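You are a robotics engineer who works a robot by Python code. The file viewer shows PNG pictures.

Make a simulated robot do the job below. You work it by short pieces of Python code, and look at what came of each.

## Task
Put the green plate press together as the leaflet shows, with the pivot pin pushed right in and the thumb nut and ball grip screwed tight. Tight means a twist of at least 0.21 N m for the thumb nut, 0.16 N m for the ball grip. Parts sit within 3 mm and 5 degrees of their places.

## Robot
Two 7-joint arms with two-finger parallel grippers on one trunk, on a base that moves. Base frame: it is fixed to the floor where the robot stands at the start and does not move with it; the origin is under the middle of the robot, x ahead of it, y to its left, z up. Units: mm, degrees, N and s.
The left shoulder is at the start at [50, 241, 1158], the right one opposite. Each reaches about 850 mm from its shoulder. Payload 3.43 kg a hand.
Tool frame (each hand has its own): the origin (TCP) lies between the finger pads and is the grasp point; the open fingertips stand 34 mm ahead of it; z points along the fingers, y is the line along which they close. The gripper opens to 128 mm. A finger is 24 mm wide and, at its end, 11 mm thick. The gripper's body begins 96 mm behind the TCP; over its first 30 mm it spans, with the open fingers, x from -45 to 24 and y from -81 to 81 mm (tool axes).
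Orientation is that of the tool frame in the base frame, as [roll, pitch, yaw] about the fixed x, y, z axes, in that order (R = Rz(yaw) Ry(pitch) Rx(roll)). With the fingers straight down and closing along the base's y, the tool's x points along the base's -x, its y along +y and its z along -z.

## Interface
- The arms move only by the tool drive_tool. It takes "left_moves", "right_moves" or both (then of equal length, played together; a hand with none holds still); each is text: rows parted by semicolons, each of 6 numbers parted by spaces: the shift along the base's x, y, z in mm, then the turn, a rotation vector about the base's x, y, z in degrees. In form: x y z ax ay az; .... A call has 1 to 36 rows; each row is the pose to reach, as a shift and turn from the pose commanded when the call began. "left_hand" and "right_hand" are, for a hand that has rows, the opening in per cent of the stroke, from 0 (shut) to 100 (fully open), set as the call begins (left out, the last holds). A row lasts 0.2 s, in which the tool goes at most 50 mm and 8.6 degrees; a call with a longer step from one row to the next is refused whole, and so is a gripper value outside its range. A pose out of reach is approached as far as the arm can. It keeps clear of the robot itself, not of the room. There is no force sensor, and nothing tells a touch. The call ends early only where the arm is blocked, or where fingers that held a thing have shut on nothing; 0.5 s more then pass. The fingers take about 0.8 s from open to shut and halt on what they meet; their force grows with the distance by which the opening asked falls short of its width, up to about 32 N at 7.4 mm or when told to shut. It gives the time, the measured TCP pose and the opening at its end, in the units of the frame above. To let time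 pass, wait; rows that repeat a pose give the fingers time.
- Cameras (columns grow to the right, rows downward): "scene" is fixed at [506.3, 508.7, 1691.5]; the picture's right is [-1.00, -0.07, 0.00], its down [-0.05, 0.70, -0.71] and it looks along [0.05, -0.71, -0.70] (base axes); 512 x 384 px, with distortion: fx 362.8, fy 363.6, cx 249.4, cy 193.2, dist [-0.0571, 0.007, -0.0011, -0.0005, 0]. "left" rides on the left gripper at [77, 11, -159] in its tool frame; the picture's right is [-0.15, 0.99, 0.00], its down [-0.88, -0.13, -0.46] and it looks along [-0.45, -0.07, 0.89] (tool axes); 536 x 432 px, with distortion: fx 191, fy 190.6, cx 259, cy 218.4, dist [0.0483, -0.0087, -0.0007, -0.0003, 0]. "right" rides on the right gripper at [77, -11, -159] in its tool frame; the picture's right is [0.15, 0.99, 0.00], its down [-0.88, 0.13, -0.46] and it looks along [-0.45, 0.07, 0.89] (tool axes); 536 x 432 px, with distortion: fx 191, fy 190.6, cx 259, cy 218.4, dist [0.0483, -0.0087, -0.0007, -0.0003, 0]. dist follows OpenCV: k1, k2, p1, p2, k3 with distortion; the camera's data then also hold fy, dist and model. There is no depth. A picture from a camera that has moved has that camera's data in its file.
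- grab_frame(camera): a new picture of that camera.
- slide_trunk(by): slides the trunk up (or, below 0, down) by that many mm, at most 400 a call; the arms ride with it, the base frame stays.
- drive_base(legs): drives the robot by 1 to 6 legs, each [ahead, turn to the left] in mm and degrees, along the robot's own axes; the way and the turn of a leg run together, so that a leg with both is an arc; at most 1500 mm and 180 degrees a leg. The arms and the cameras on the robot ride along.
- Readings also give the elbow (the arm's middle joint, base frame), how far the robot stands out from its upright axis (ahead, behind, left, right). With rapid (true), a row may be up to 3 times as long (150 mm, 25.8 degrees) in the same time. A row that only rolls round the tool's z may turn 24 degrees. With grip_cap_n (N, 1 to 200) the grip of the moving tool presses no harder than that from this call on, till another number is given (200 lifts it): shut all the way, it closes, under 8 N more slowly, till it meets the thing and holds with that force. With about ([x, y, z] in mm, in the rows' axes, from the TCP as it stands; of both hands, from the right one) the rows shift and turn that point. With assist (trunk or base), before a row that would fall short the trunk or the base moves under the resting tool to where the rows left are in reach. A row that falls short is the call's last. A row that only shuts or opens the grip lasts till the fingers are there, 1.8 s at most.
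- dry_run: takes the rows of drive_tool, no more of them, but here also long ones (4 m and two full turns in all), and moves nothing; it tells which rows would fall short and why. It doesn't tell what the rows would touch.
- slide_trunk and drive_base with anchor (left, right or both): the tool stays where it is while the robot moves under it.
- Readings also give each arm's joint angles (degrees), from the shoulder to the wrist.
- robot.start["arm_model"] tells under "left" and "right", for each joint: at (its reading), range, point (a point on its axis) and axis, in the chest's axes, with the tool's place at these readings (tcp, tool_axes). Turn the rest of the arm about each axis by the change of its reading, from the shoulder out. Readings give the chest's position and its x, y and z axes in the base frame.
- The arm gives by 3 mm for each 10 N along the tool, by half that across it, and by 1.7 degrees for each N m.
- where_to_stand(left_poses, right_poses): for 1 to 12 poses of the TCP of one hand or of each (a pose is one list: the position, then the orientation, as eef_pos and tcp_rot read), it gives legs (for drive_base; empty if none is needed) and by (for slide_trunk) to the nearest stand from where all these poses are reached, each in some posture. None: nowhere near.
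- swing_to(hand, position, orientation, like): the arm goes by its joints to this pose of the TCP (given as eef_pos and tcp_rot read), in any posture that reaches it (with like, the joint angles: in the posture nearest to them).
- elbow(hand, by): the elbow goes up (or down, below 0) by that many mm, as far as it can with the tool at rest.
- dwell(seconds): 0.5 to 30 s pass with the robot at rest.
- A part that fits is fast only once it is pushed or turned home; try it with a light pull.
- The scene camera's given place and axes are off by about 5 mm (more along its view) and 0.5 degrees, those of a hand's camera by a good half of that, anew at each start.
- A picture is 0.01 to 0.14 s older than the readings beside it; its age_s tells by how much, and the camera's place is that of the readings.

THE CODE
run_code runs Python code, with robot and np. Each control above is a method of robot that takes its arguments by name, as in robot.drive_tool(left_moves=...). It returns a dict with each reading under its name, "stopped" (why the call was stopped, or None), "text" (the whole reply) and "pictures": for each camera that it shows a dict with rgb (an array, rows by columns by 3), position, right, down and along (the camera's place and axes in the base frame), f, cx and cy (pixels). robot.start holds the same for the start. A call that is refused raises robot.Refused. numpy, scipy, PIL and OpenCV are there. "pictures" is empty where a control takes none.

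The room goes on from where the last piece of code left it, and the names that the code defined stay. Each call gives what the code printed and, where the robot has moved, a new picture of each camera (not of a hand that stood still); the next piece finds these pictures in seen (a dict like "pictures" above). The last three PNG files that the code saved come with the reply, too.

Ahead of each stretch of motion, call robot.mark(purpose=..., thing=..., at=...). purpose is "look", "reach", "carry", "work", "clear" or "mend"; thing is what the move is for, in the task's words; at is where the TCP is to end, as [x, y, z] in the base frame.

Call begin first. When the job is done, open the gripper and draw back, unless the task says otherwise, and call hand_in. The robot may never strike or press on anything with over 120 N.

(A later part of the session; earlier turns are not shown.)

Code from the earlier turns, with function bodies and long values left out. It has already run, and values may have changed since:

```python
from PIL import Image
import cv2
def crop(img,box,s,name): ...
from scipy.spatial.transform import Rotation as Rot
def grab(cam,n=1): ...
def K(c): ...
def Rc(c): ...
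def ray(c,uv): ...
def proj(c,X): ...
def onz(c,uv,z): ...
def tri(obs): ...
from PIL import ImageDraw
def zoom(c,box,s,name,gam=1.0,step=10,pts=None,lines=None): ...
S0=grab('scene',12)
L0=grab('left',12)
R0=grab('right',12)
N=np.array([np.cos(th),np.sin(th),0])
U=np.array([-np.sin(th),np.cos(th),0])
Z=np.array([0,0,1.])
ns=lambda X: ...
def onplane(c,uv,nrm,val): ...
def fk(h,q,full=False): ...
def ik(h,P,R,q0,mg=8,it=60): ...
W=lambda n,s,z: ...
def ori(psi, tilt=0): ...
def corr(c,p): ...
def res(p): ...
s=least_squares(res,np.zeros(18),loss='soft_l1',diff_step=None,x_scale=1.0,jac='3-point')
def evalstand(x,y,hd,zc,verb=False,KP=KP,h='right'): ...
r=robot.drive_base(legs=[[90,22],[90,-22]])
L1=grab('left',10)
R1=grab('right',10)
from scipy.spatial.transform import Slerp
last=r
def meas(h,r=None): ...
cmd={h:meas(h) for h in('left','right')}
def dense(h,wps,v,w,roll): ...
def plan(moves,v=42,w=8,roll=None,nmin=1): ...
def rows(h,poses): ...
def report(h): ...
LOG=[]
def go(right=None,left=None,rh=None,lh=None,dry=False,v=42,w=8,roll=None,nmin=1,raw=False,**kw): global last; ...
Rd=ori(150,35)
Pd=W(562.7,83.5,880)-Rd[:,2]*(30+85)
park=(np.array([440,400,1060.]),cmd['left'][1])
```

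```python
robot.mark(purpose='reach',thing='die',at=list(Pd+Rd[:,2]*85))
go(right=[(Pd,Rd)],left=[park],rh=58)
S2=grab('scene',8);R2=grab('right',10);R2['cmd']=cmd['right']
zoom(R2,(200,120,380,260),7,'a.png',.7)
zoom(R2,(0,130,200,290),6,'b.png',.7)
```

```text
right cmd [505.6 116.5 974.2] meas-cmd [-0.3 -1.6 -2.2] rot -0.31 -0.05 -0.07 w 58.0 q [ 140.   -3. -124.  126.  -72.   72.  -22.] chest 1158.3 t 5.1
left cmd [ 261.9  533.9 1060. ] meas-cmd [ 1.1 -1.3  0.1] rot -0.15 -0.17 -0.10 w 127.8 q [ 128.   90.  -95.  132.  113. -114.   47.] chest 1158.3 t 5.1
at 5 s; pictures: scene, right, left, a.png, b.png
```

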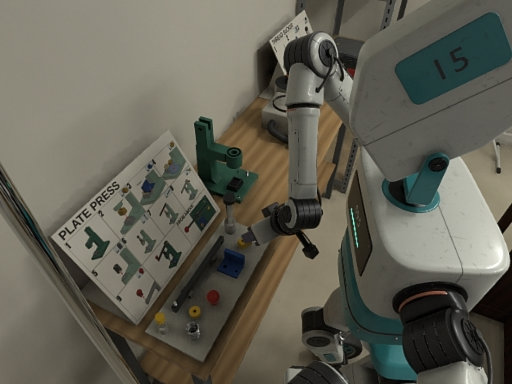

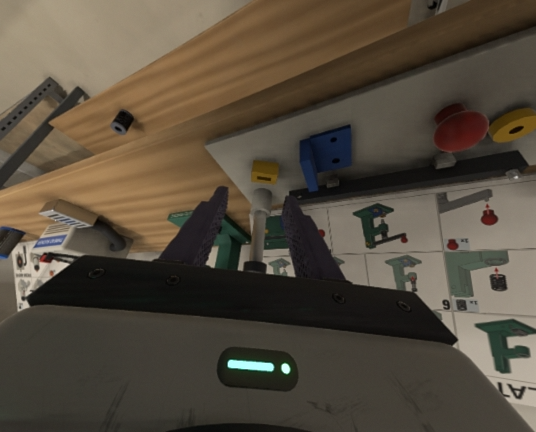

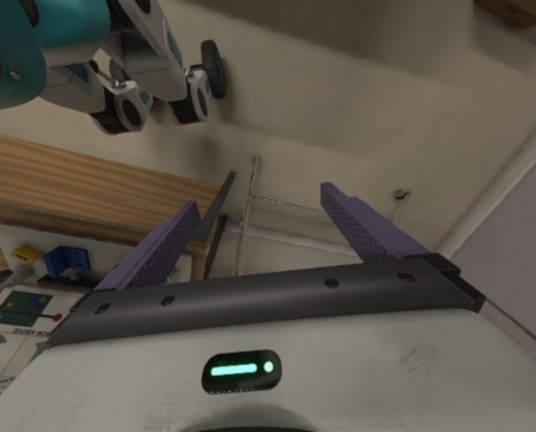

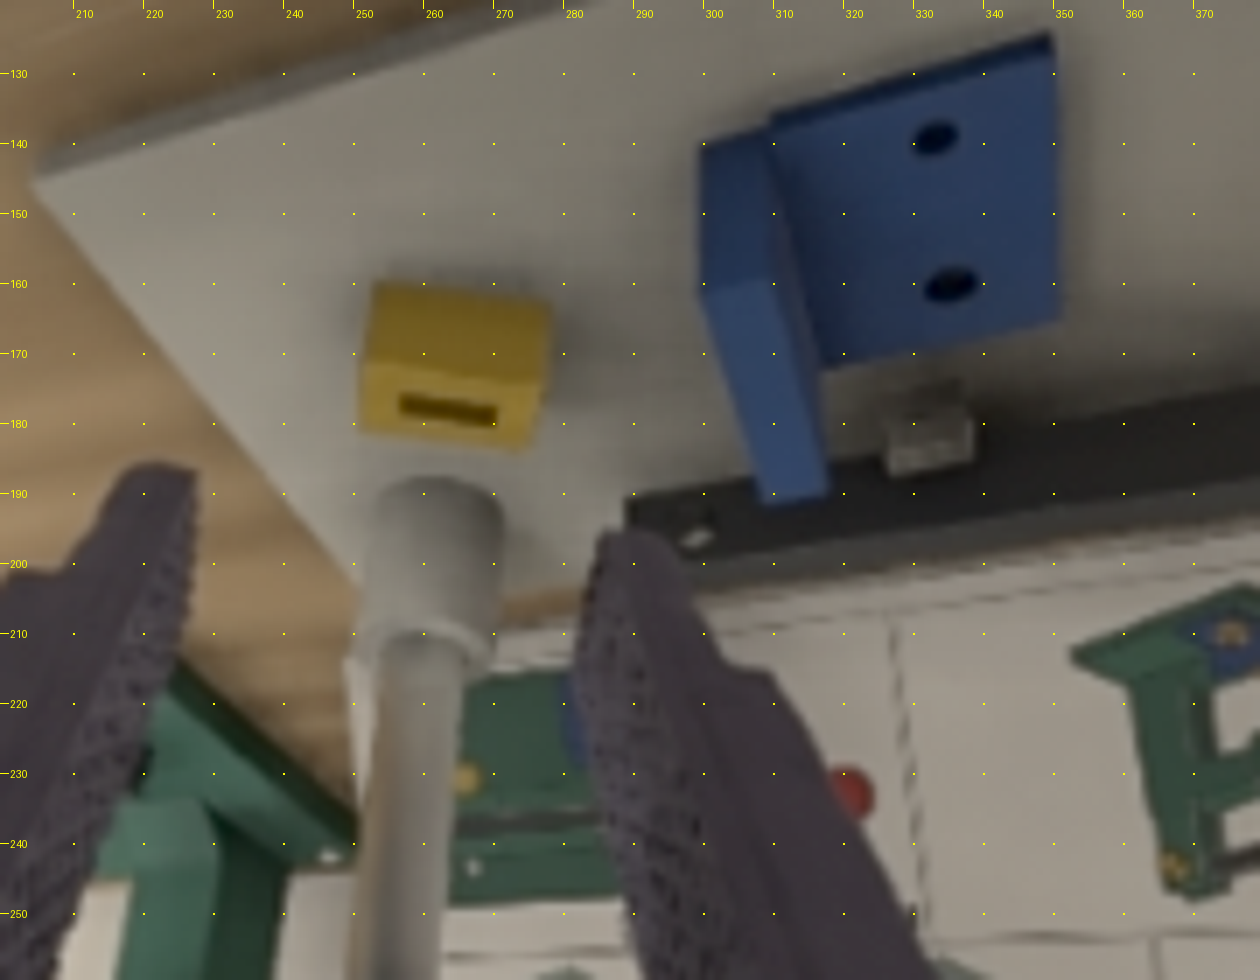

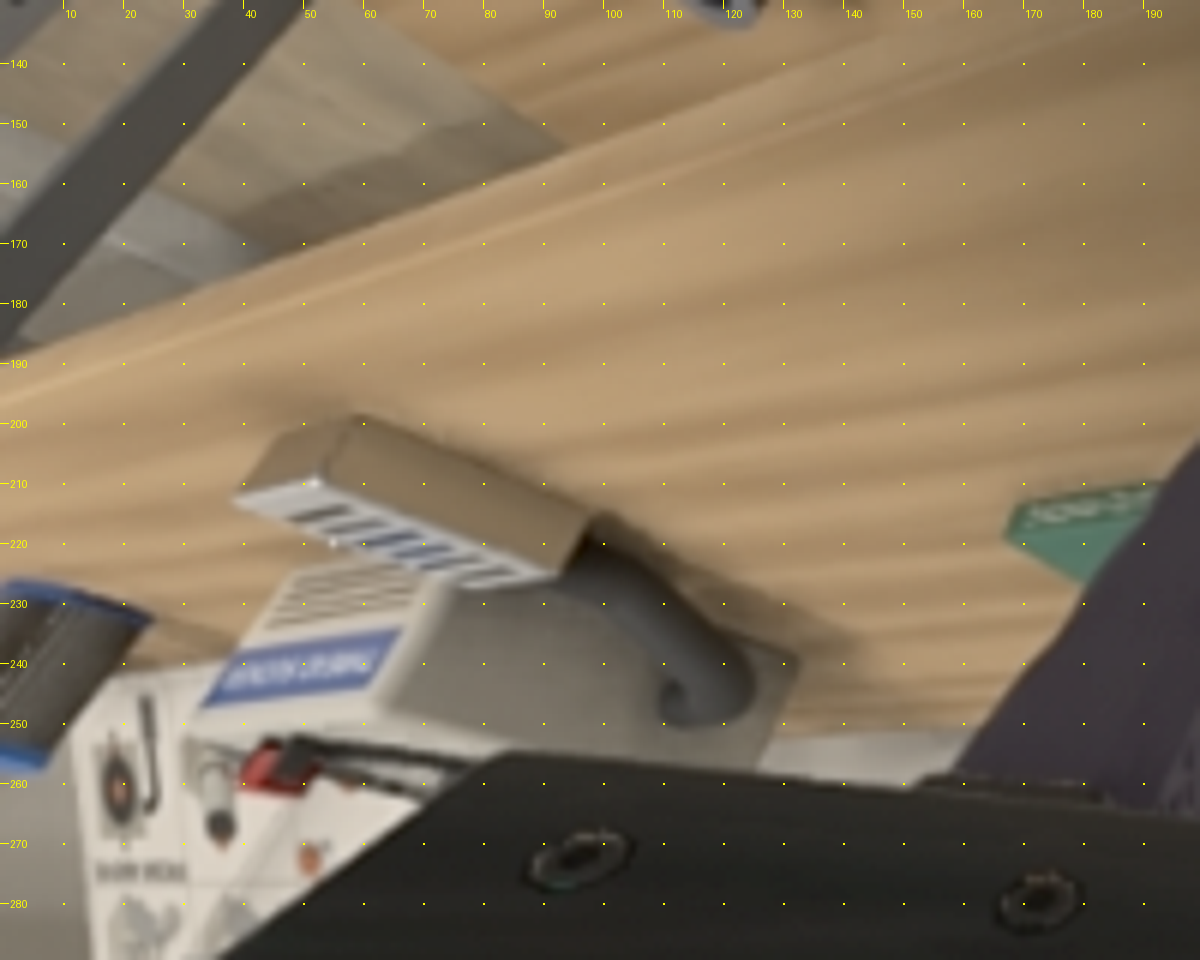

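```python
from scipy.ndimage import map_coordinates,gaussian_filter
from scipy.spatial import cKDTree
B=np.array([N,U,Z])
PV={};PP={}
def par(**k):
    for n,(v,s) in k.items():PV[n]=float(v);PP[n]=(float(v),float(s))
def par6(n,v,s): par(**{n+'_%d'%i:(v[i],s[i]) for i in range(6)})
class Trk(dict):
    def __init__(s,d):super().__init__(d);s.used=set()
    def __getitem__(s,k):s.used.add(k);return dict.__getitem__(s,k)
g6=lambda p,n:np.array([p[n+'_%d'%i] for i in range(6)])
rod=lambda v:cv2.Rodrigues(np.radians(np.array(v,float)))[0]
def pose6(p,n):
    v=g6(p,n);return v[:3],rod([v[3],v[4],0])@rod([0,0,v[5]])
MOUNT={}
for h,cs in(('right',[(R0,robot.start),(R1,r),(R2,last)]),('left',[(L0,robot.start),(L1,r),(seen['left'],last)])):
    ts=[];Rs=[]
    for c,rr in cs:
        p,R=meas(h,rr);ts.append(R.T@(c['position']-p));Rs.append(R.T@Rc(c).T)
    MOUNT[h]=(np.mean(ts,0),Rot.from_matrix(Rs).mean().as_matrix());print(np.round(ts,2).tolist())
par6('scene',s.x[:6],[5,5,8,.5,.5,.5]);par6('right',[0]*6,[2.5,2.5,4,.3,.3,.3]);par6('left',[0]*6,[2.5,2.5,4,.3,.3,.3])
for i in range(6):PP['scene_%d'%i]=(0,PP['scene_%d'%i][1])
V={};OBJ={};STATE={}
def addview(name,c,cam,w=128,only=None):
    v=dict(name=name,c=c,cam=cam,w=w,state={k:x for k,x in STATE.items()},only=only,img=c['rgb'].astype(float),pts=[])
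    o=B@c['position'];R=B@Rc(c).T
    if cam=='scene':v['o'],v['R']=o,R
    else:
        t,Rm=MOUNT[cam];Rt=R@Rm.T;v['tp'],v['tR']=o-Rt@t,Rt;par6('v'+name,[0]*6,[.6]*3+[.1]*3)
    V[name]=v;return v
def tool(p,v):
    d=g6(p,'v'+v['name']);return v['tp']+d[:3],rod(d[3:])@v['tR']
def camp(p,v):
    if v['cam']=='scene':o,R=v['o'],v['R']
    else:
        tp,tR=tool(p,v);t,Rm=MOUNT[v['cam']];o,R=tp+tR@t,tR@Rm
    d=g6(p,v['cam']);return o+R@d[:3],R@rod(d[3:]).T
def pj(v,cp,X):
    c=v['c'];Y=(np.atleast_2d(X)-cp[0])@cp[1];z=np.maximum(Y[:,2],1);x=Y[:,0]/z;y=Y[:,1]/z;k1,k2,p1,p2,_=c['dist'];r2=np.minimum(x*x+y*y,4);f=1+k1*r2+k2*r2*r2
    return np.c_[c['f']*(x*f+2*p1*x*y+p2*(r2+2*x*x))+c['cx'],c['fy']*(y*f+p1*(r2+2*y*y)+2*p2*x*y)+c['cy']]
def vc(name):
    v=V[name];o,R=camp(PV,v);d=dict(v['c']);d['position']=o;d['right'],d['down'],d['along']=R.T;return d
I3=np.eye(3);RY=np.array([[1,0,0],[0,0,1],[0,-1,0.]])
def box(x0,x1,y0,y1,z0,z1,f='s'):return['box',np.array([x0+x1,y0+y1,z0+z1])/2,I3,np.array([x1-x0,y1-y0,z1-z0])/2,f]
def cyl(x,y,z0,z1,r,f='s'):return['cyl',np.array([x,y,(z0+z1)/2]),I3,np.array([r,r,(z1-z0)/2]),f]
def cyly(x,z,y0,y1,r,f='s'):return['cyl',np.array([x,(y0+y1)/2,z]),RY,np.array([r,r,(y1-y0)/2]),f]
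def sph(x,y,z,r):return['sph',np.array([x,y,z]),I3,np.array([r,r,r]),'s']
def opose(p,v,st):
    t,R=pose6(p,st[0])
    if len(st)>1:
        if v['cam']!=st[1]:return None
        tp,tR=tool(p,v);return tp+tR@st[2]@t,tR@st[2]@R
    return t,R
def prims(p,v):
    out=[]
    for k,st in v['state'].items():
        x=opose(p,v,st)
        if x is None:continue
        t,R=x
        for ty,c,Rl,hf,f in OBJ[k](p):out.append((ty,t+R@c,R@Rl,hf,f,k))
    return out
def occl(pr,o,X):
    ty,c,R,hf=pr[:4];hf=np.maximum(abs(hf)-.15,.01);a=((o-c)@R)/hf;d=((X-o)@R)/hf;d=np.where(abs(d)<1e-9,1e-9,d)
    t0=np.zeros(len(X));t1=np.ones(len(X))
    for i in {'box':[0,1,2],'cyl':[2],'sph':[]}[ty]:
        u=(-1-a[i])/d[:,i];w=(1-a[i])/d[:,i];t0=np.maximum(t0,np.minimum(u,w));t1=np.minimum(t1,np.maximum(u,w))
    if ty!='box':
        m=2 if ty=='cyl' else 3;A=(d[:,:m]**2).sum(1);b=d[:,:m]@a[:m];D=b*b-A*(a[:m]@a[:m]-1);q=np.sqrt(np.maximum(D,0))
        t0=np.maximum(t0,(-b-q)/A);t1=np.minimum(t1,(-b+q)/A)
    return t1>t0+1e-9
def samples(v):
    cp=camp(PV,v);o=cp[0];PR=prims(PV,v);ID=[];UU=[];TT=[];E=[];e=0
    for i,(ty,c,R,hf,f,k) in enumerate(PR):
        if f=='o' or (v['only'] and k not in v['only']):continue
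        sc=v['c']['f']/max(((c-o)@cp[1])[2],40)/1.5;a=((o-c)@R)/np.maximum(abs(hf),1e-6);L=[]
        lin=lambda l:(np.arange(max(2,int(l*sc)))+.5)/max(2,int(l*sc))
        if ty=='box':
            for ax in range(3):
                if f=='h' and ax==2:continue
                for s1 in(-1,1):
                    for s2 in(-1,1):
                        t=lin(2*abs(hf[ax]))*2-1;u=np.zeros((len(t),3));u[:,ax]=t;u[:,(ax+1)%3]=s1;u[:,(ax+2)%3]=s2
                        if f in 'ht' and ax!=2 and u[0,2]<0:continue
                        L.append((u,np.tile(I3[ax],(len(t),1))))
        elif ty=='cyl':
            t=lin(6.28*abs(hf[0]))*2*np.pi
            for z in((1,) if f in 'ht' else(-1,1)):L.append((np.c_[np.cos(t),np.sin(t),z+0*t],np.c_[-np.sin(t),np.cos(t),0*t]))
            dd=np.hypot(*a[:2])
            if f!='h' and dd>1:
                for sg in(-1,1):
                    an=np.arctan2(a[1],a[0])+sg*np.arccos(1/dd);t=lin(2*abs(hf[2]))*2-1;L.append((np.c_[np.cos(an)+0*t,np.sin(an)+0*t,t],np.tile(I3[2],(len(t),1))))
        else:
            dd=np.linalg.norm(a);w=a/dd;e1=np.cross(w,[.3,.5,.8]);e1/=np.linalg.norm(e1);e2=np.cross(w,e1);t=lin(6.28*hf[0])[:,None]*2*np.pi
            L.append((w/dd+np.sqrt(1-1/dd**2)*(np.cos(t)*e1+np.sin(t)*e2),-np.sin(t)*e1+np.cos(t)*e2))
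        for u,t in L:ID+=[i]*len(u);UU.append(u);TT.append(t@R.T);E+=[e]*len(u);e+=1
    ID=np.array(ID);UU=np.vstack(UU);TT=np.vstack(TT);E=np.array(E);X=pts3(PR,ID,UU);uv=pj(v,cp,X);H,Wd=v['img'].shape[:2]
    ok=(((X-o)@cp[1])[:,2]>20)&(uv[:,0]>5)&(uv[:,0]<Wd-6)&(uv[:,1]>5)&(uv[:,1]<H-6)
    ID,UU,TT,E,X,uv=[x[ok] for x in(ID,UU,TT,E,X,uv)];ok=np.ones(len(X),bool)
    OC=[x for x in PR if x[4]!='h']
    if v['cam']!='scene':
        tp,tR=tool(PV,v);w=v['w']/2
        for b in[box(-60,28,-85,85,-200,-93)]+[box(-hx,hx,*sorted([sg*(w-1.5),sg*(w+t)]),-100,z) for sg in(-1,1) for hx,t,z in[(15,15,37),(16,22,0),(17,32,-25)]]:OC.append((b[0],tp+tR@b[1],tR,b[3]))
    for x in OC:ok&=~occl(x,o,X)
    for (x0,y0,x1,y1) in v.get('mask',[]):ok&=~((uv[:,0]>x0)&(uv[:,0]<x1)&(uv[:,1]>y0)&(uv[:,1]<y1))
    ID,UU,TT,E,X,uv=[x[ok] for x in(ID,UU,TT,E,X,uv)]
    t=pj(v,cp,X+.1*TT)-uv;t/=np.linalg.norm(t,axis=1,keepdims=True)+1e-12
    return ID,UU,E,uv,np.c_[-t[:,1],t[:,0]]
def pts3(PR,ID,UU):
    C=np.array([x[1] for x in PR]);M=np.array([x[2]*x[3] for x in PR]);return C[ID]+np.einsum('nij,nj->ni',M[ID],UU)
def assoc(v,rad):
    ID,UU,E,uv,nr=samples(v);ok=np.ones(len(uv),bool)
    pr=cKDTree(uv).query_pairs(2.6,output_type='ndarray')
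    if len(pr):
        b=(E[pr[:,0]]!=E[pr[:,1]])&((abs(((uv[pr[:,0]]-uv[pr[:,1]])*nr[pr[:,0]]).sum(1))>.25)|(abs((nr[pr[:,0]]*nr[pr[:,1]]).sum(1))<.95));ok[pr[b].ravel()]=False
    ts=np.arange(-rad-.5,rad+.51,.125);Q=uv[:,None]+ts[None,:,None]*nr[:,None]
    if 'sp' not in v:
        from scipy.ndimage import spline_filter
        v['sp']=[spline_filter(gaussian_filter(v['img'][...,k],.45),3) for k in range(3)]
    I=np.stack([map_coordinates(v['sp'][k],[Q[...,1],Q[...,0]],order=3,prefilter=False) for k in range(3)],-1)
    g=np.linalg.norm(I[:,8:]-I[:,:-8],axis=2);tt=ts[4:-4];pk=np.zeros_like(g,bool);pk[:,1:-1]=(g[:,1:-1]>g[:,:-2])&(g[:,1:-1]>=g[:,2:])
    sc=g*pk*np.exp(-.5*(tt/rad)**2*2);j=sc.argmax(1);gg=(g*pk)[np.arange(len(j)),j];ok&=gg>5
    cnt=np.bincount(E[ok],minlength=E.max()+1)[E];wt=np.minimum(gg/20,1)/.35/np.sqrt(1+cnt/8)
    v['a']=(ID[ok],UU[ok],(uv+tt[j][:,None]*nr)[ok],nr[ok],wt[ok])
def vres(p,v):
    cp=camp(p,v);out=[]
    if 'a' in v:
        ID,UU,q,nr,wt=v['a'];out.append(((pj(v,cp,pts3(prims(p,v),ID,UU))-q)*nr).sum(1))
    for k,fn,uv,sg in v['pts']:
        t,R=opose(p,v,v['state'][k]);out.append(pj(v,cp,t+R@np.array(fn(p),float))[0]-uv)
    return np.concatenate(out) if out else np.zeros(0)
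def solve(views=None,rads=(2.5,2,1.5,1.2),free=None):
    global COV
    vs=[V[n] for n in(views or V)];names=[n for n in PV if free is None or any(n.startswith(f) for f in free)];ix={n:i for i,n in enumerate(names)}
    for rad in rads:
        blocks=[]
        for v in vs:
            if rad:assoc(v,rad)
            else:v.pop('a',None)
            t=Trk(PV);r0=vres(t,v);us=[n for n in t.used if n in ix]
            if not len(r0) or not us:continue
            J=np.zeros((len(r0),len(us)));p=dict(PV)
            for j,n in enumerate(us):p[n]+=1e-3;J[:,j]=(vres(p,v)-r0)/1e-3;p[n]=PV[n]
            wt=np.r_[v['a'][4] if 'a' in v else[],[1/x[3] for x in v['pts'] for _ in(0,1)]];cs=np.r_[[.25*rad]*(len(r0)-2*len(v['pts'])),[3*x[3] if rad else 50 for x in v['pts'] for _ in(0,1)]]
            blocks.append((r0,J,np.array([ix[n] for n in us]),wt,cs,v))
        dx=np.zeros(len(names));sg=np.array([PP[n][1] for n in names]);d0=np.array([PV[n]-PP[n][0] for n in names])
        for it in range(8):
            A=np.diag(1/sg**2);b=-d0/sg**2
            for r0,J,ii,wt,cs,v in blocks:
                e=r0+J@dx[ii];w=wt**2/(1+(e/cs)**2*(it>0));A[np.ix_(ii,ii)]+=J.T@(J*w[:,None]);b[ii]-=J.T@(w*r0);v['err']=(len(e),round(float(np.median(abs(e))),2))
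            dx=np.linalg.solve(A,b)
        for n,d in zip(names,dx):PV[n]+=d
    COV=dict(zip(names,np.sqrt(np.diag(np.linalg.inv(A)))));print({v['name']:v.get('err') for v in vs[-8:]})
def show(*pre):
    for f in pre:print(f,' '.join('%s=%.2f(%.1f)'%(n[len(f):],PV[n],COV.get(n,0)) for n in PV if n.startswith(f) and PP[n][1]>.02))
def over(name,bx,s,fn,gam=.6):
    v=V[name];ID,UU,E,uv,nr=samples(v);zoom(v['c'],bx,s,fn,gam);im=Image.open(fn);d=ImageDraw.Draw(im)
    for x,y in uv:
        X,Y=(x+.5-bx[0])*s,(y+.5-bx[1])*s;d.ellipse([X-1,Y-1,X+1,Y+1],fill=(255,0,255))
    im.save(fn)
FL=[15,15,10,.01,.01,5]
par6('Tmat',[499,27,861,0,0,0],FL);par(m_w=(160,5),m_l=(400,5))
OBJ['mat']=lambda p:[box(0,p['m_w'],0,p['m_l'],0,0,'h')]
par6('Tdie',[560,90,883,0,0,-30],FL);par(d_w=(11.5,2),d_l=(18,2),d_h=(22,4),d_sw=(2.5,1),d_sl=(10,2))
OBJ['die']=lambda p:[box(-p['d_w'],p['d_w'],-p['d_l'],p['d_l'],-p['d_h'],0),box(-p['d_sw'],p['d_sw'],-p['d_sl'],p['d_sl'],0,0,'h')]
par6('Tfence',[560,152,861,0,0,180],FL);par(f_l=(30,3),f_t=(10,3),f_h=(42,5),f_w=(52,5),f_b=(6,2),f_x1=(-15,4),f_y1=(-36,4),f_r1=(4.5,1),f_x2=(20,4),f_y2=(-36,4),f_r2=(3.5,1))
OBJ['fence']=lambda p:[box(-p['f_l'],p['f_l'],-p['f_t'],0,0,p['f_h']),box(-p['f_l'],p['f_l'],-p['f_w'],-p['f_t'],0,p['f_b']),cyl(p['f_x1'],p['f_y1'],p['f_b'],p['f_b'],p['f_r1'],'h'),cyl(p['f_x2'],p['f_y2'],p['f_b'],p['f_b'],p['f_r2'],'h')]
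par6('Tram',[620,61,1001,0,0,0],[15,15,10,.5,.5,.01]);par(r_R=(15,3),r_h=(12,4),r_r=(8,2),r_L=(135,.01),h_r=(15,3),h_h=(40,8));par6('Thold',[620,61,861,0,0,0],[15,15,10,.01,.01,.01])
OBJ['ram']=lambda p:[cyl(0,0,-p['r_h'],0,p['r_R']),cyl(0,0,-p['r_L'],-p['r_h'],p['r_r'])]
OBJ['hold']=lambda p:[cyl(0,0,0,p['h_h'],p['h_r'])]
par6('Tpress',[689,-104,870,0,0,0],FL);par(p_x0=(-45,8),p_x1=(135,8),p_y0=(-90,8),p_y1=(50,8),p_t=(12,3),p_px=(17,3),p_py=(24,3),p_ph=(14,4),p_ix=(12,2),p_iy=(19,2),p_gr=(24,3),p_g0=(90,10),p_g1=(144,8),p_b=(9,2),p_r1=(14,2),p_r2=(20,2),p_c0=(80,8),p_c1=(125,8),p_cw=(20,4),p_k0=(82,8),p_k1=(122,8),p_kw=(19,4),p_ki=(6,2),p_kh=(226,10),p_hx=(102,6),p_hz=(208,10),p_hr=(4.5,1),p_sx=(-15,6),p_sy=(-63,6),p_sh=(26,5),p_sr=(4,1),p_dx=(20,6),p_dy=(-63,6),p_dh=(10,4),p_dr=(3,1),p_aw=(18,4),p_a0=(100,8),p_a1=(140,8))
def press(p):
    q=lambda k:p['p_'+k]
    return[box(q('x0'),q('x1'),q('y0'),q('y1'),-q('t'),0),box(-q('px'),q('px'),-q('py'),q('py'),0,q('ph')),box(-q('ix'),q('ix'),-q('iy'),q('iy'),q('ph'),q('ph'),'h'),
    cyl(0,0,q('g0'),q('g1'),q('gr'))]+[cyl(0,0,q('g1'),q('g1'),q(k),'h') for k in('b','r1','r2')]+[box(q('c0'),q('c1'),-q('cw'),q('cw'),0,q('a1')),box(10,q('c0'),-q('aw'),q('aw'),q('a0'),q('a1')),
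    box(q('k0'),q('k1'),q('ki'),q('kw'),q('a1'),q('kh'),'t'),box(q('k0'),q('k1'),-q('kw'),-q('ki'),q('a1'),q('kh'),'t'),cyly(q('hx'),q('hz'),q('kw'),q('kw'),q('hr'),'h'),cyly(q('hx'),q('hz'),-q('kw'),-q('kw'),q('hr'),'h'),
    cyl(q('sx'),q('sy'),0,q('sh'),q('sr')),cyl(q('dx'),q('dy'),0,q('dh'),q('dr'))]
OBJ['press']=press
for k in OBJ:STATE[k]=('T'+k,)
addview('S0',S0,'scene');addview('L0',L0,'left');addview('R0',R0,'right');addview('L1',L1,'left');addview('R1',R1,'right');addview('R2',R2,'right',58)
def pt(view,k,fn,uv,sg=.7):V[view]['pts'].append((k,fn,np.array(uv,float),sg))
O=lambda p:(0,0,0)
for k,fn,d in[('mat',O,dict(S0=(272,235.7),L0=(174,207.4),R0=(256.3,196.5),L1=(138,148.7),R1=(253,138),R2=(203.5,145.3))),
('die',O,dict(S0=(244,239.3),R0=(264,222.8),L1=(160,178),R1=(262.5,170),R2=(263.5,178))),
('fence',lambda p:(p['f_x1'],p['f_y1'],p['f_b']),dict(S0=(224.7,265.8),L1=(196.7,188.8),R1=(285.7,187),R2=(335.3,160))),
('fence',lambda p:(p['f_x2'],p['f_y2'],p['f_b']),dict(S0=(235.8,270.6),L1=(197.8,177.5),R1=(292,178),R2=(333,139))),
('fence',lambda p:(-p['f_l'],0,p['f_h']),dict(S0=(225,247.5),R2=(308.3,191.6),L1=(179.5,194.8))),
('press',lambda p:(0,0,p['p_g1']),dict(S0=(233.4,151.4),R0=(180.6,250.6))),
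('press',lambda p:(p['p_x0'],p['p_y0'],0),dict(S0=(257.8,174),L0=(100,233.5),R1=(159,144.5),R2=(166.3,219))),
('press',lambda p:(p['p_x0'],p['p_y1'],0),dict(S0=(240,200.5),R0=(215.2,220),R1=(205.5,169)))]:
    for vn,uv in d.items():pt(vn,k,fn,uv)
import time;t0=time.time()
solve(rads=(0,0,2.5,2.5,2,1.5,1.2));print(time.time()-t0)
show('scene','right','left','T','m_','d_','f_','r_','h_','p_','vR')
over('R2',(160,120,380,260),5.5,'a.png');over('S0',(185,108,280,285),7,'b.png');over('L1',(0,160,210,300),6,'c.png')
```

```text
[[77.2, -12.02, -159.12], [76.98, -11.06, -158.52], [77.26, -12.13, -160.91]]
[[76.95, 13.29, -159.42], [77.88, 12.36, -159.72], [77.22, 12.56, -160.4]]
{'S0': (506, 0.09), 'L0': (152, 0.18), 'R0': (174, 0.09), 'L1': (610, 0.09), 'R1': (301, 0.07), 'R2': (787, 0.09)}
2.6596767902374268
scene _0=3.44(3.0) _1=0.13(2.9) _2=-7.16(3.3) _3=0.24(0.1) _4=-0.47(0.2) _5=0.35(0.2)
right _0=3.45(1.4) _1=-0.23(1.7) _2=3.21(1.6) _3=0.06(0.1) _4=0.02(0.1) _5=0.10(0.1)
left _0=-0.43(1.7) _1=0.85(1.7) _2=3.22(2.1) _3=-0.14(0.2) _4=-0.21(0.1) _5=0.20(0.1)
T mat_0=499.47(1.2) mat_1=29.63(1.5) mat_2=858.42(2.0) mat_5=0.29(0.2) die_0=558.82(1.2) die_1=94.08(1.4) die_2=880.58(2.0) die_5=-28.64(1.1) fence_0=557.91(1.2) fence_1=151.03(1.4) fence_2=859.22(2.0) fence_5=180.16(0.3) ram_0=621.04(1.1) ram_1=64.58(1.5) ram_2=996.50(2.0) ram_3=-0.16(0.4) ram_4=-0.18(0.4) hold_0=620.86(1.2) hold_1=64.63(1.5) hold_2=858.56(2.1) press_0=692.21(1.3) press_1=-100.87(1.8) press_2=866.18(2.0) press_5=0.37(0.3)
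m_ w=160.44(0.6) l=401.23(1.3)
d_ w=10.62(0.2) l=18.18(0.2) h=21.88(0.5) sw=2.50(1.0) sl=10.00(2.0)
f_ l=30.21(0.2) t=11.59(0.2) h=35.95(0.5) w=54.97(0.3) b=5.28(0.4) x1=-14.06(0.4) y1=-36.86(0.4) r1=4.34(0.2) x2=20.05(0.3) y2=-36.89(0.3) r2=3.32(0.2)
r_ R=16.55(0.4) h=12.30(1.2) r=10.01(0.2)
h_ r=17.29(0.3) h=48.00(0.7)
p_ x0=-47.86(1.0) x1=132.28(1.6) y0=-88.16(0.9) y1=50.59(0.8) t=15.48(0.5) px=17.00(3.0) py=23.69(1.0) ph=14.00(4.0) ix=12.00(2.0) iy=19.00(2.0) gr=24.39(0.4) g0=97.37(1.1) g1=142.21(1.1) b=9.35(0.4) r1=14.00(2.0) r2=20.00(2.0) c0=75.93(0.7) c1=125.95(1.0) cw=19.08(0.4) k0=81.34(0.6) k1=119.22(0.9) kw=19.93(0.3) ki=7.15(0.3) kh=215.02(1.0) hx=101.03(1.0) hz=207.55(1.3) hr=4.35(0.6) sx=-16.11(2.1) sy=-65.25(2.8) sh=26.00(5.0) sr=3.09(0.4) dx=20.23(4.5) dy=-62.77(4.5) dh=9.97(4.0) dr=2.99(1.0) aw=19.41(0.3) a0=109.03(1.1) a1=141.06(0.9)
vR 0_0=-0.25(0.6) 0_1=-0.13(0.5) 0_2=-0.14(0.6) 0_3=-0.02(0.1) 0_4=0.07(0.1) 0_5=-0.03(0.1) 1_0=-0.03(0.5) 1_1=-0.04(0.5) 1_2=-0.12(0.6) 1_3=0.01(0.1) 1_4=0.03(0.1) 1_5=-0.02(0.1) 2_0=0.26(0.6) 2_1=0.15(0.6) 2_2=0.34(0.6) 2_3=-0.11(0.1) 2_4=-0.05(0.1) 2_5=0.01(0.1)
at 5 s; pictures: a.png, b.png, c.png
```

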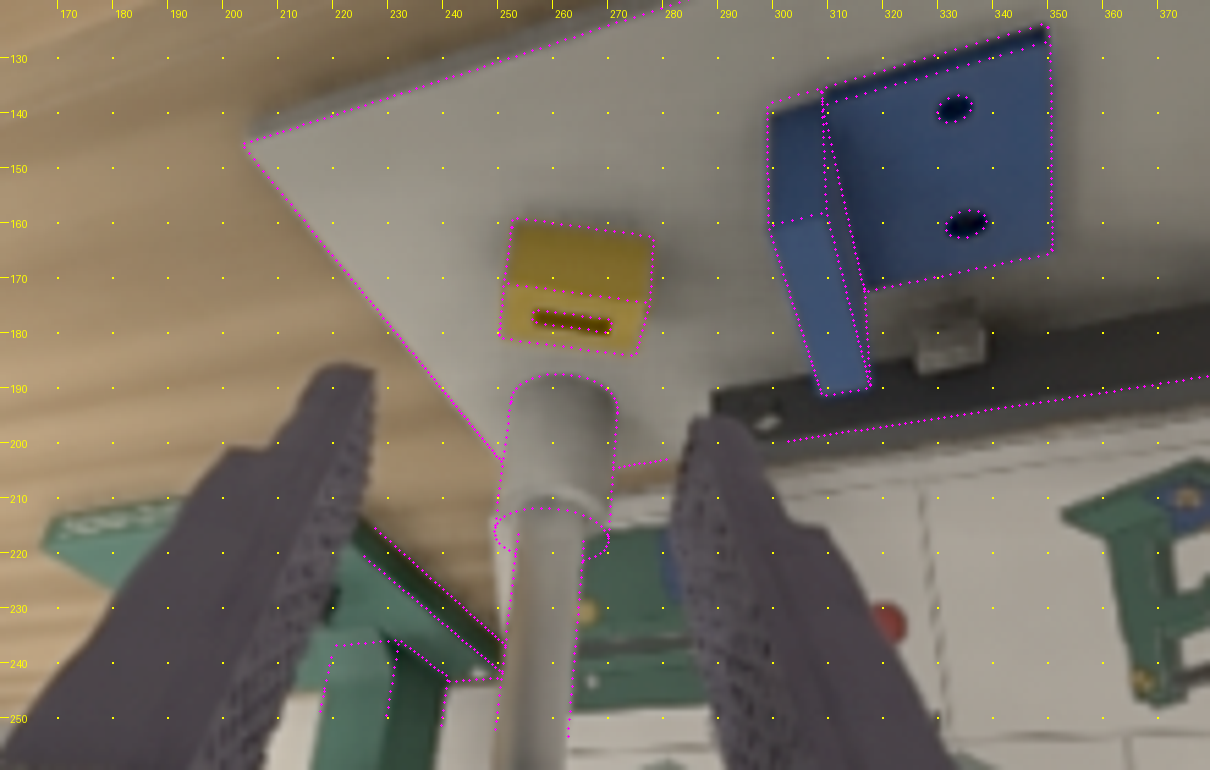

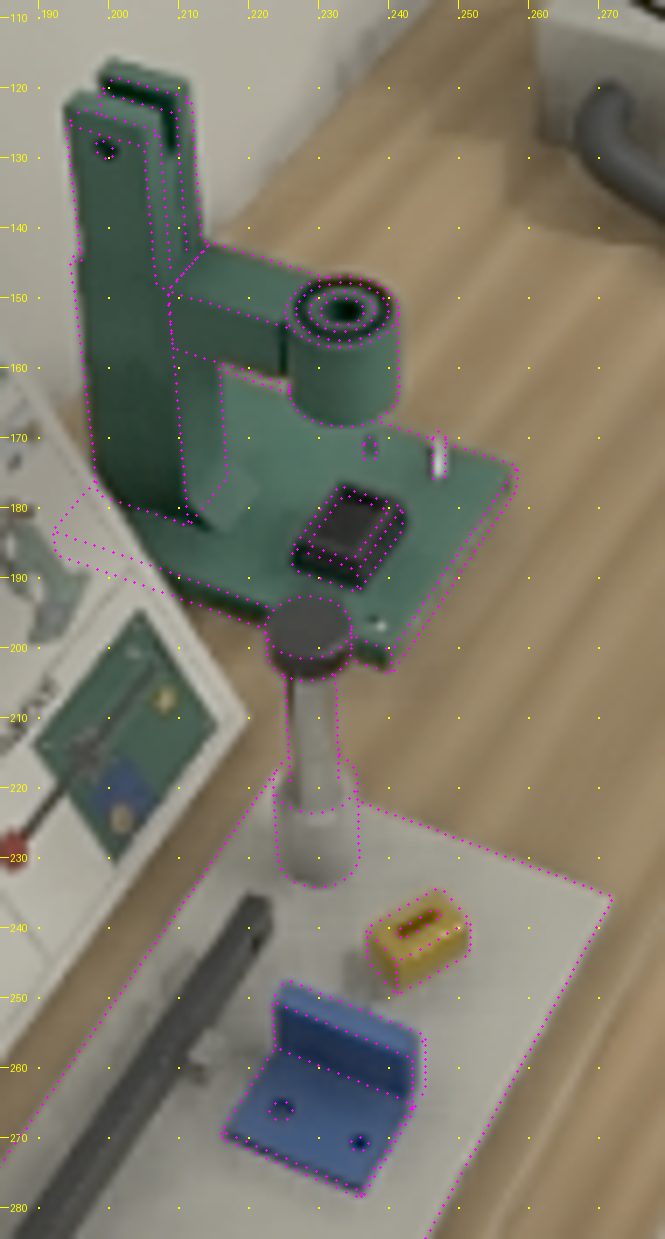

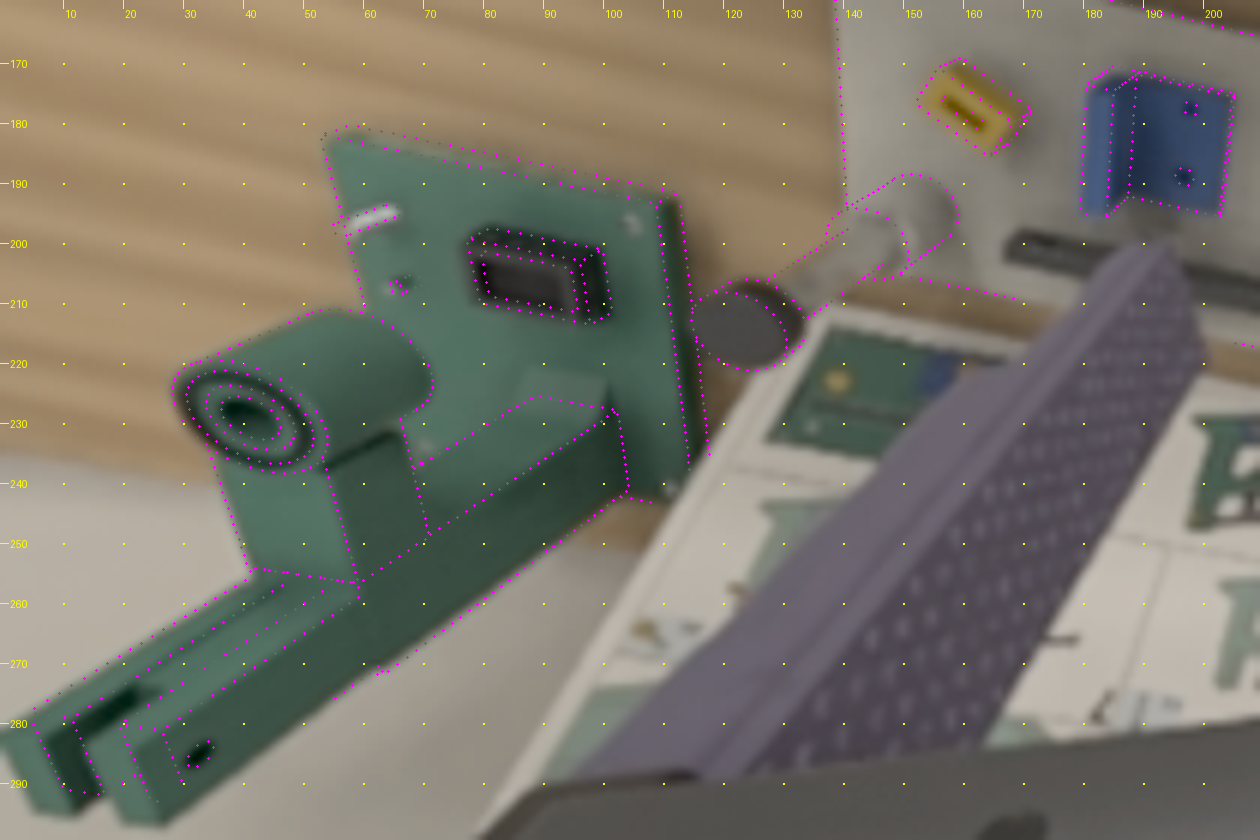

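```python
np.set_printoptions(precision=2,suppress=True)
Mi=np.diag([1,-1,1.]);Rl=Mi@MOUNT['left'][1]@np.diag([-1,1,1.])
print(Rot.from_matrix(Rl@MOUNT['right'][1].T).as_rotvec(degrees=True))
Rm=Rot.from_matrix([Rl,MOUNT['right'][1]]).mean().as_matrix();print(Rm.round(4).tolist())
MOUNT={'right':(np.array([77.1,-11.4,-159.3]),Rm),'left':(np.array([77.1,11.4,-159.3]),Mi@Rm@np.diag([-1,1,1.]))}
for v in V.values():
    if v['cam']!='scene':
        c=v['c'];t,Rm_=MOUNT[v['cam']];Rt=B@Rc(c).T@Rm_.T;v['tp'],v['tR']=B@c['position']-Rt@t,Rt
PV['p_kh']=224;PV['p_x0']=-45;PV['p_t']=12;PV['p_y0']=-90;PV['p_y1']=48
V['S0']['mask']=[(180,172,209,200)]
solve()
show('right','T','p_')
def tpj(name,X):
    v=V[name];tp,tR=tool(PV,v);return pj(v,camp(PV,v),tp+np.atleast_2d(X)@tR.T)
def fing(name,w):
    return[tpj(name,[[12,sg*w/2,-20],[12,sg*w/2,34],[12,sg*(w/2+11),34],[12,sg*w/2,34],[-12,sg*w/2,34],[-12,sg*w/2,-20]]) for sg in(-1,1)]
zoom(R2,(190,170,330,260),9,'a.png',.5,lines=fing('R2',58))
zoom(R0,(160,165,360,265),7,'b.png',.7,lines=fing('R0',128))
print(V['R2']['tp'],ns(cmd['right'][0]),ns(meas('right')[0]))
g=robot.grab_frame(camera='right');print(g.keys(),g['pictures']['right']['position'],R2['position'],seen['right']['position'])
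zoom(S2,(225,180,335,270),10,'c.png',.6)
```

```text
[ 0.08 -0.1  -0.07]
[[0.1472, -0.8808, -0.4501], [0.9891, 0.131, 0.0671], [-0.0001, -0.4551, 0.8905]]
{'S0': (500, 0.08), 'L0': (154, 0.17), 'R0': (172, 0.09), 'L1': (624, 0.09), 'R1': (302, 0.08), 'R2': (782, 0.09)}
right _0=3.41(1.4) _1=-0.10(1.7) _2=3.21(1.6) _3=0.05(0.1) _4=0.02(0.1) _5=0.11(0.1)
T mat_0=499.46(1.1) mat_1=29.64(1.5) mat_2=858.62(2.0) mat_5=0.30(0.2) die_0=558.74(1.2) die_1=94.08(1.4) die_2=880.77(2.0) die_5=-28.70(1.1) fence_0=557.90(1.2) fence_1=151.03(1.4) fence_2=859.35(2.0) fence_5=180.18(0.3) ram_0=620.89(1.1) ram_1=64.73(1.5) ram_2=996.82(2.0) ram_3=-0.18(0.4) ram_4=-0.18(0.4) hold_0=620.90(1.3) hold_1=64.62(1.5) hold_2=858.67(2.1) press_0=691.94(1.3) press_1=-100.90(1.8) press_2=866.31(2.0) press_5=0.46(0.3)
p_ x0=-47.75(1.1) x1=132.71(1.5) y0=-88.02(1.0) y1=50.61(0.9) t=15.46(0.5) px=17.00(3.0) py=23.63(1.1) ph=14.00(4.0) ix=12.00(2.0) iy=19.00(2.0) gr=24.27(0.4) g0=97.18(1.2) g1=142.15(1.3) b=9.15(0.7) r1=14.59(0.6) r2=20.00(2.0) c0=76.03(0.8) c1=125.87(1.0) cw=19.21(0.5) k0=81.46(0.7) k1=119.68(0.9) kw=19.89(0.3) ki=6.23(0.3) kh=224.88(1.1) hx=100.90(0.9) hz=208.05(1.2) hr=4.56(0.3) sx=-15.38(2.2) sy=-64.99(2.8) sh=26.00(5.0) sr=3.51(0.6) dx=20.16(4.5) dy=-62.84(4.5) dh=9.98(4.0) dr=2.99(1.0) aw=19.39(0.3) a0=108.98(1.2) a1=141.05(1.0)
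[504.09 115.3  972.94] [505.58 116.48 974.2 ] [505.29 114.88 972.  ]
dict_keys(['stopped', 'text', 'taken', 'pictures']) [ 406.2   35.8 1059. ] [ 406.2   35.8 1059. ] [ 406.2   35.8 1059. ]
at 5 s; pictures: a.png, b.png, c.png
```

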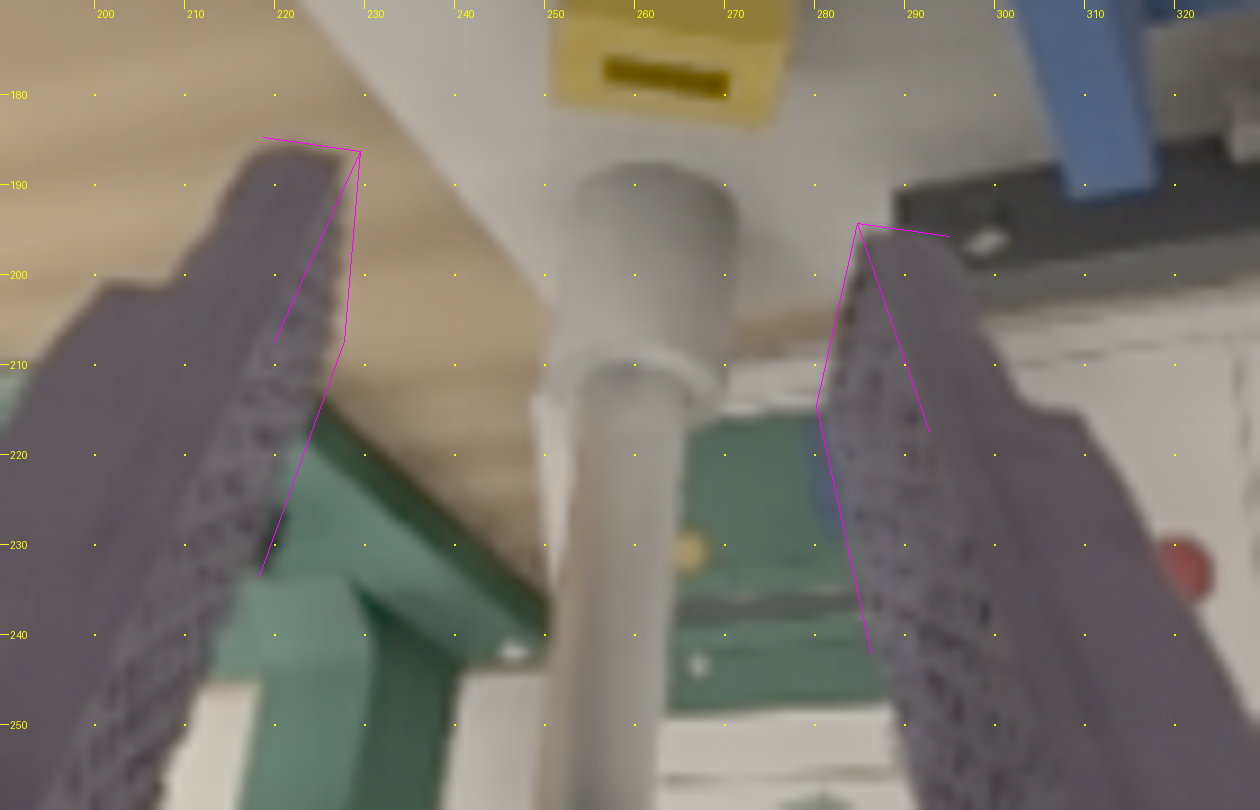

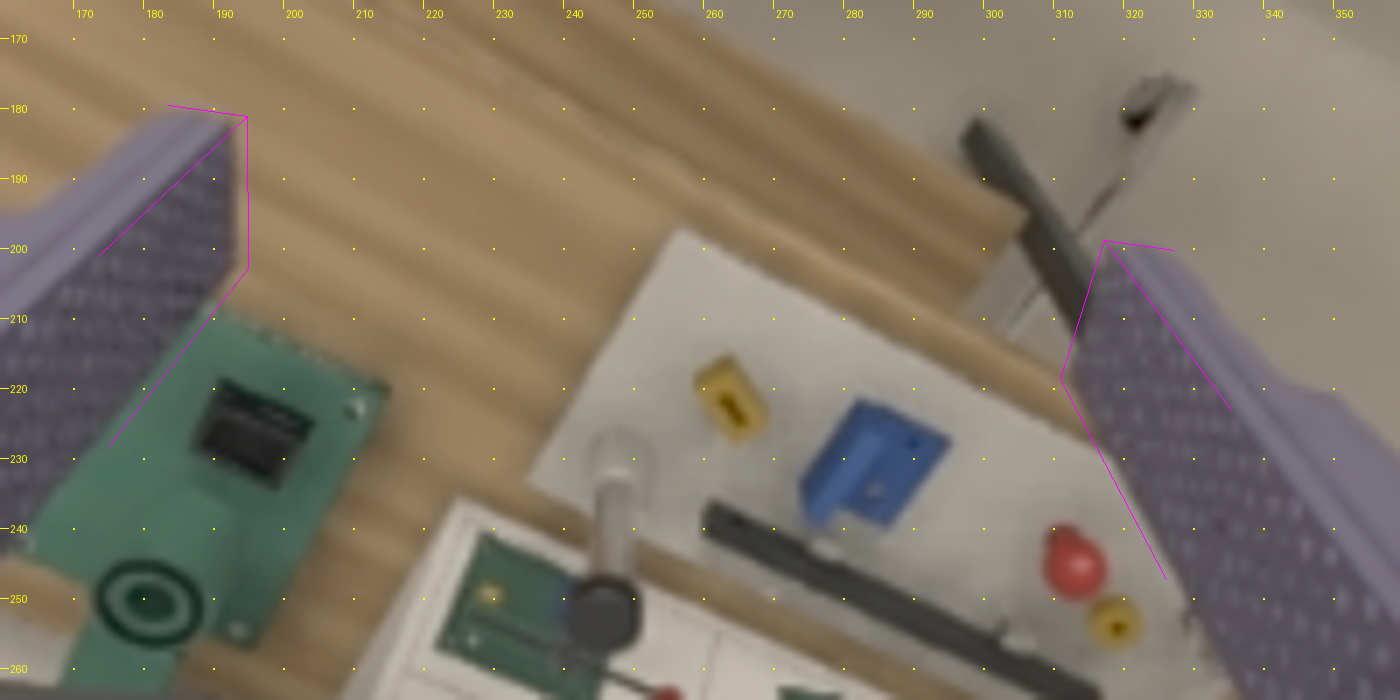

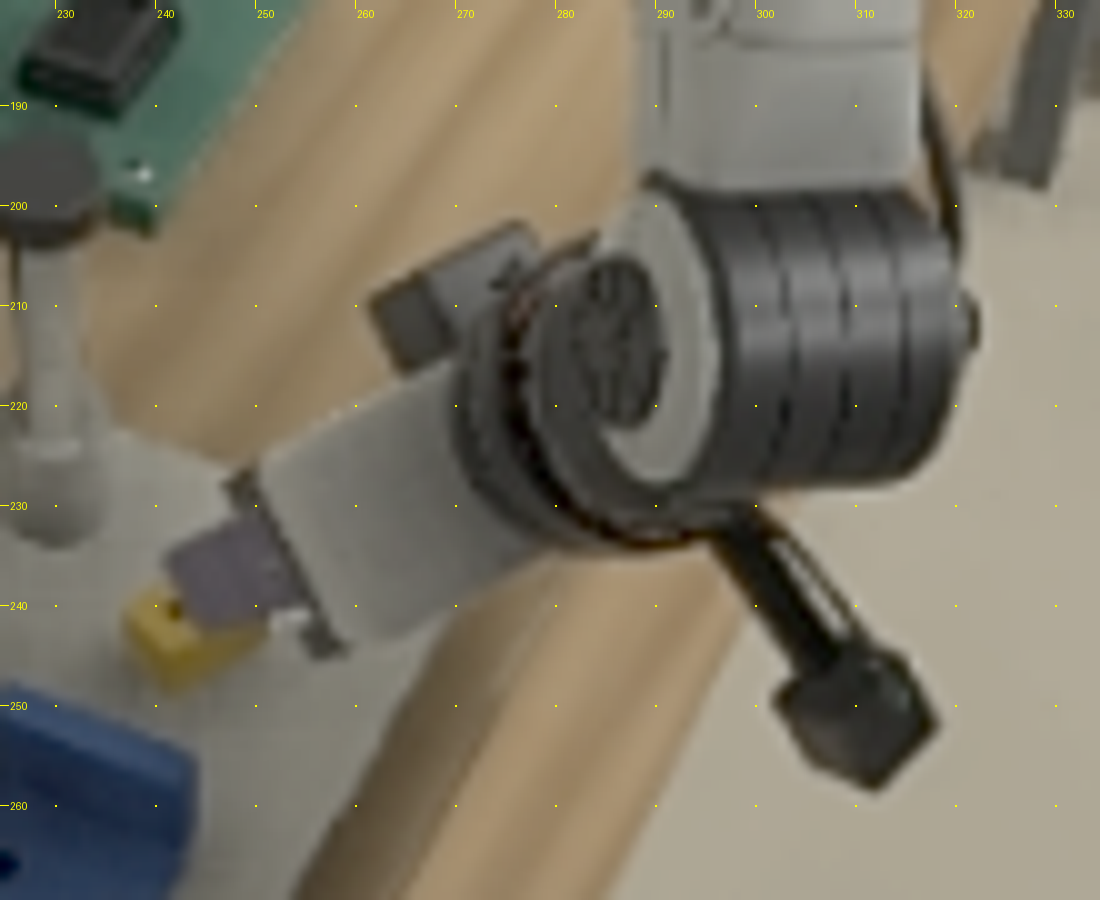

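```python
par(g_x=(11.5,.7),g_y=(.8,1),g_z=(34,.7));par6('Tzero',[0]*6,[.001]*6)
OBJ['fing']=lambda p:[]
def fpts(vn,w,uvs):
    V[vn]['state']['fing']=('Tzero',V[vn]['cam'],I3)
    for (sx,sy),uv in zip([(1,-1),(-1,-1),(1,1),(-1,1)],uvs):pt(vn,'fing',lambda p,sx=sx,sy=sy:(sx*p['g_x'],sy*(w/2+p['g_y']),p['g_z']),uv,.4)
fpts('R0',128,[(193.0,181.8),(193.1,202.3),(317.6,200.2),(312.3,218.8)]);fpts('R2',58,[(227.7,187.2),(226.2,206.5),(285.2,195.6),(281,214.7)])
solve();show('right','g_','Tdie','Tpress')
def bw(x):return B.T@np.array(x,float)
td,Rdie=pose6(PV,'Tdie');Rg=ori(180+PV['Tdie_5'],37)
apex=bw(td+Rdie@[-3,0,-11.5]);Pg=apex-11.5*Rg[:,0]-34*Rg[:,2];print(ns(Pg))
tp_,Rp_=pose6(PV,'Tpress');Rg2=ori(180+PV['Tpress_5'],37);Pg2=bw(tp_+[-3,0,15])-11.5*Rg2[:,0]-34*Rg2[:,2]
_=go(right=[(Pg,Rg),(Pg+W(-10,0,45),Rg),(Pg2+W(-90,0,25),Rg2),(Pg2+W(0,0,15),Rg2),(Pg2,Rg2)],dry=True)
```

```text
{'S0': (500, 0.09), 'L0': (154, 0.17), 'R0': (187, 0.1), 'L1': (623, 0.09), 'R1': (299, 0.08), 'R2': (794, 0.09)}
right _0=3.97(0.4) _1=-0.56(0.5) _2=3.57(1.2) _3=0.09(0.1) _4=0.02(0.1) _5=0.18(0.1)
g_ x=11.18(0.2) y=1.24(0.3) z=33.88(0.7)
Tdie _0=558.78(1.0) _1=94.49(0.7) _2=880.52(1.1) _5=-28.52(1.1)
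Tpress _0=691.98(1.3) _1=-100.09(1.2) _2=866.13(1.3) _5=0.51(0.3)
[546.23 101.31 903.09]
11 rows right hand would fall short: row 6, 7, 8, 9, 10, 11 (row 6: joint 4 at its end (1 is at the shoulder); short by 33.0 mm and 5.0 degrees; another posture of the arm reaches the last pose; with assist the robot looks for a place from which the rows are in reach)
at 5 s; pictures: scene
```

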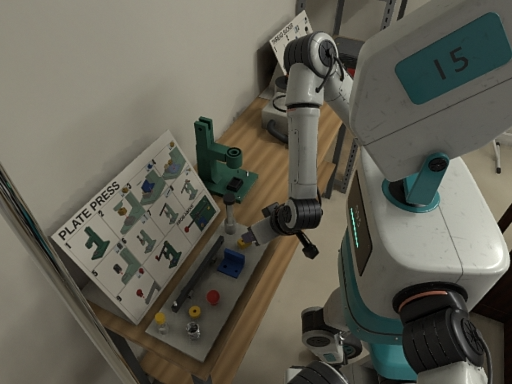

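```python
nv=[2]
def look(h='right',n=8,only=None):
    nv[0]+=1;nm=h[0].upper()+str(nv[0]);c=grab(h,n)
    v=addview(nm,c,h,last.get(h+'_width',0),only)
    if h!='scene':v['cmd']=cmd[h];v['meas']=meas(h);print(nm,'camtool-cmd',v['tp']-ns(cmd[h][0]))
    return nm
robot.mark(purpose='reach',thing='die',at=list(Pg))
go(right=[(Pg,Rg)],v=30)
a=look();solve();show('Tdie','v'+a)
tp,tR=tool(PV,V[a]);td,Rdie=pose6(PV,'Tdie');print('apex in die',Rdie.T@(tp+tR@[11.5,0,34]-td))
over(a,(200,150,330,250),9,'a.png')
```

```text
right cmd [546.23 101.31 903.09] meas-cmd [-0.76  1.19 -0.19] rot 0.12 0.05 0.08 w 58.0 q [ 129.   -5. -135.  125.  -88.   67.  -16.] chest 1158.3 t 6.2
R3 camtool-cmd [-0.22  0.3   0.74]
{'S0': (502, 0.09), 'L0': (154, 0.17), 'R0': (190, 0.13), 'L1': (630, 0.09), 'R1': (297, 0.08), 'R2': (798, 0.15), 'R3': (623, 0.1)}
Tdie _0=558.27(0.9) _1=95.62(0.6) _2=882.47(0.9) _5=-28.47(0.8)
vR3 _0=-0.24(0.4) _1=-0.97(0.4) _2=-0.95(0.5) _3=0.03(0.1) _4=0.10(0.1) _5=-0.03(0.1)
apex in die [ -2.18  -1.58 -13.7 ]
at 6 s; pictures: scene, right, a.png
```

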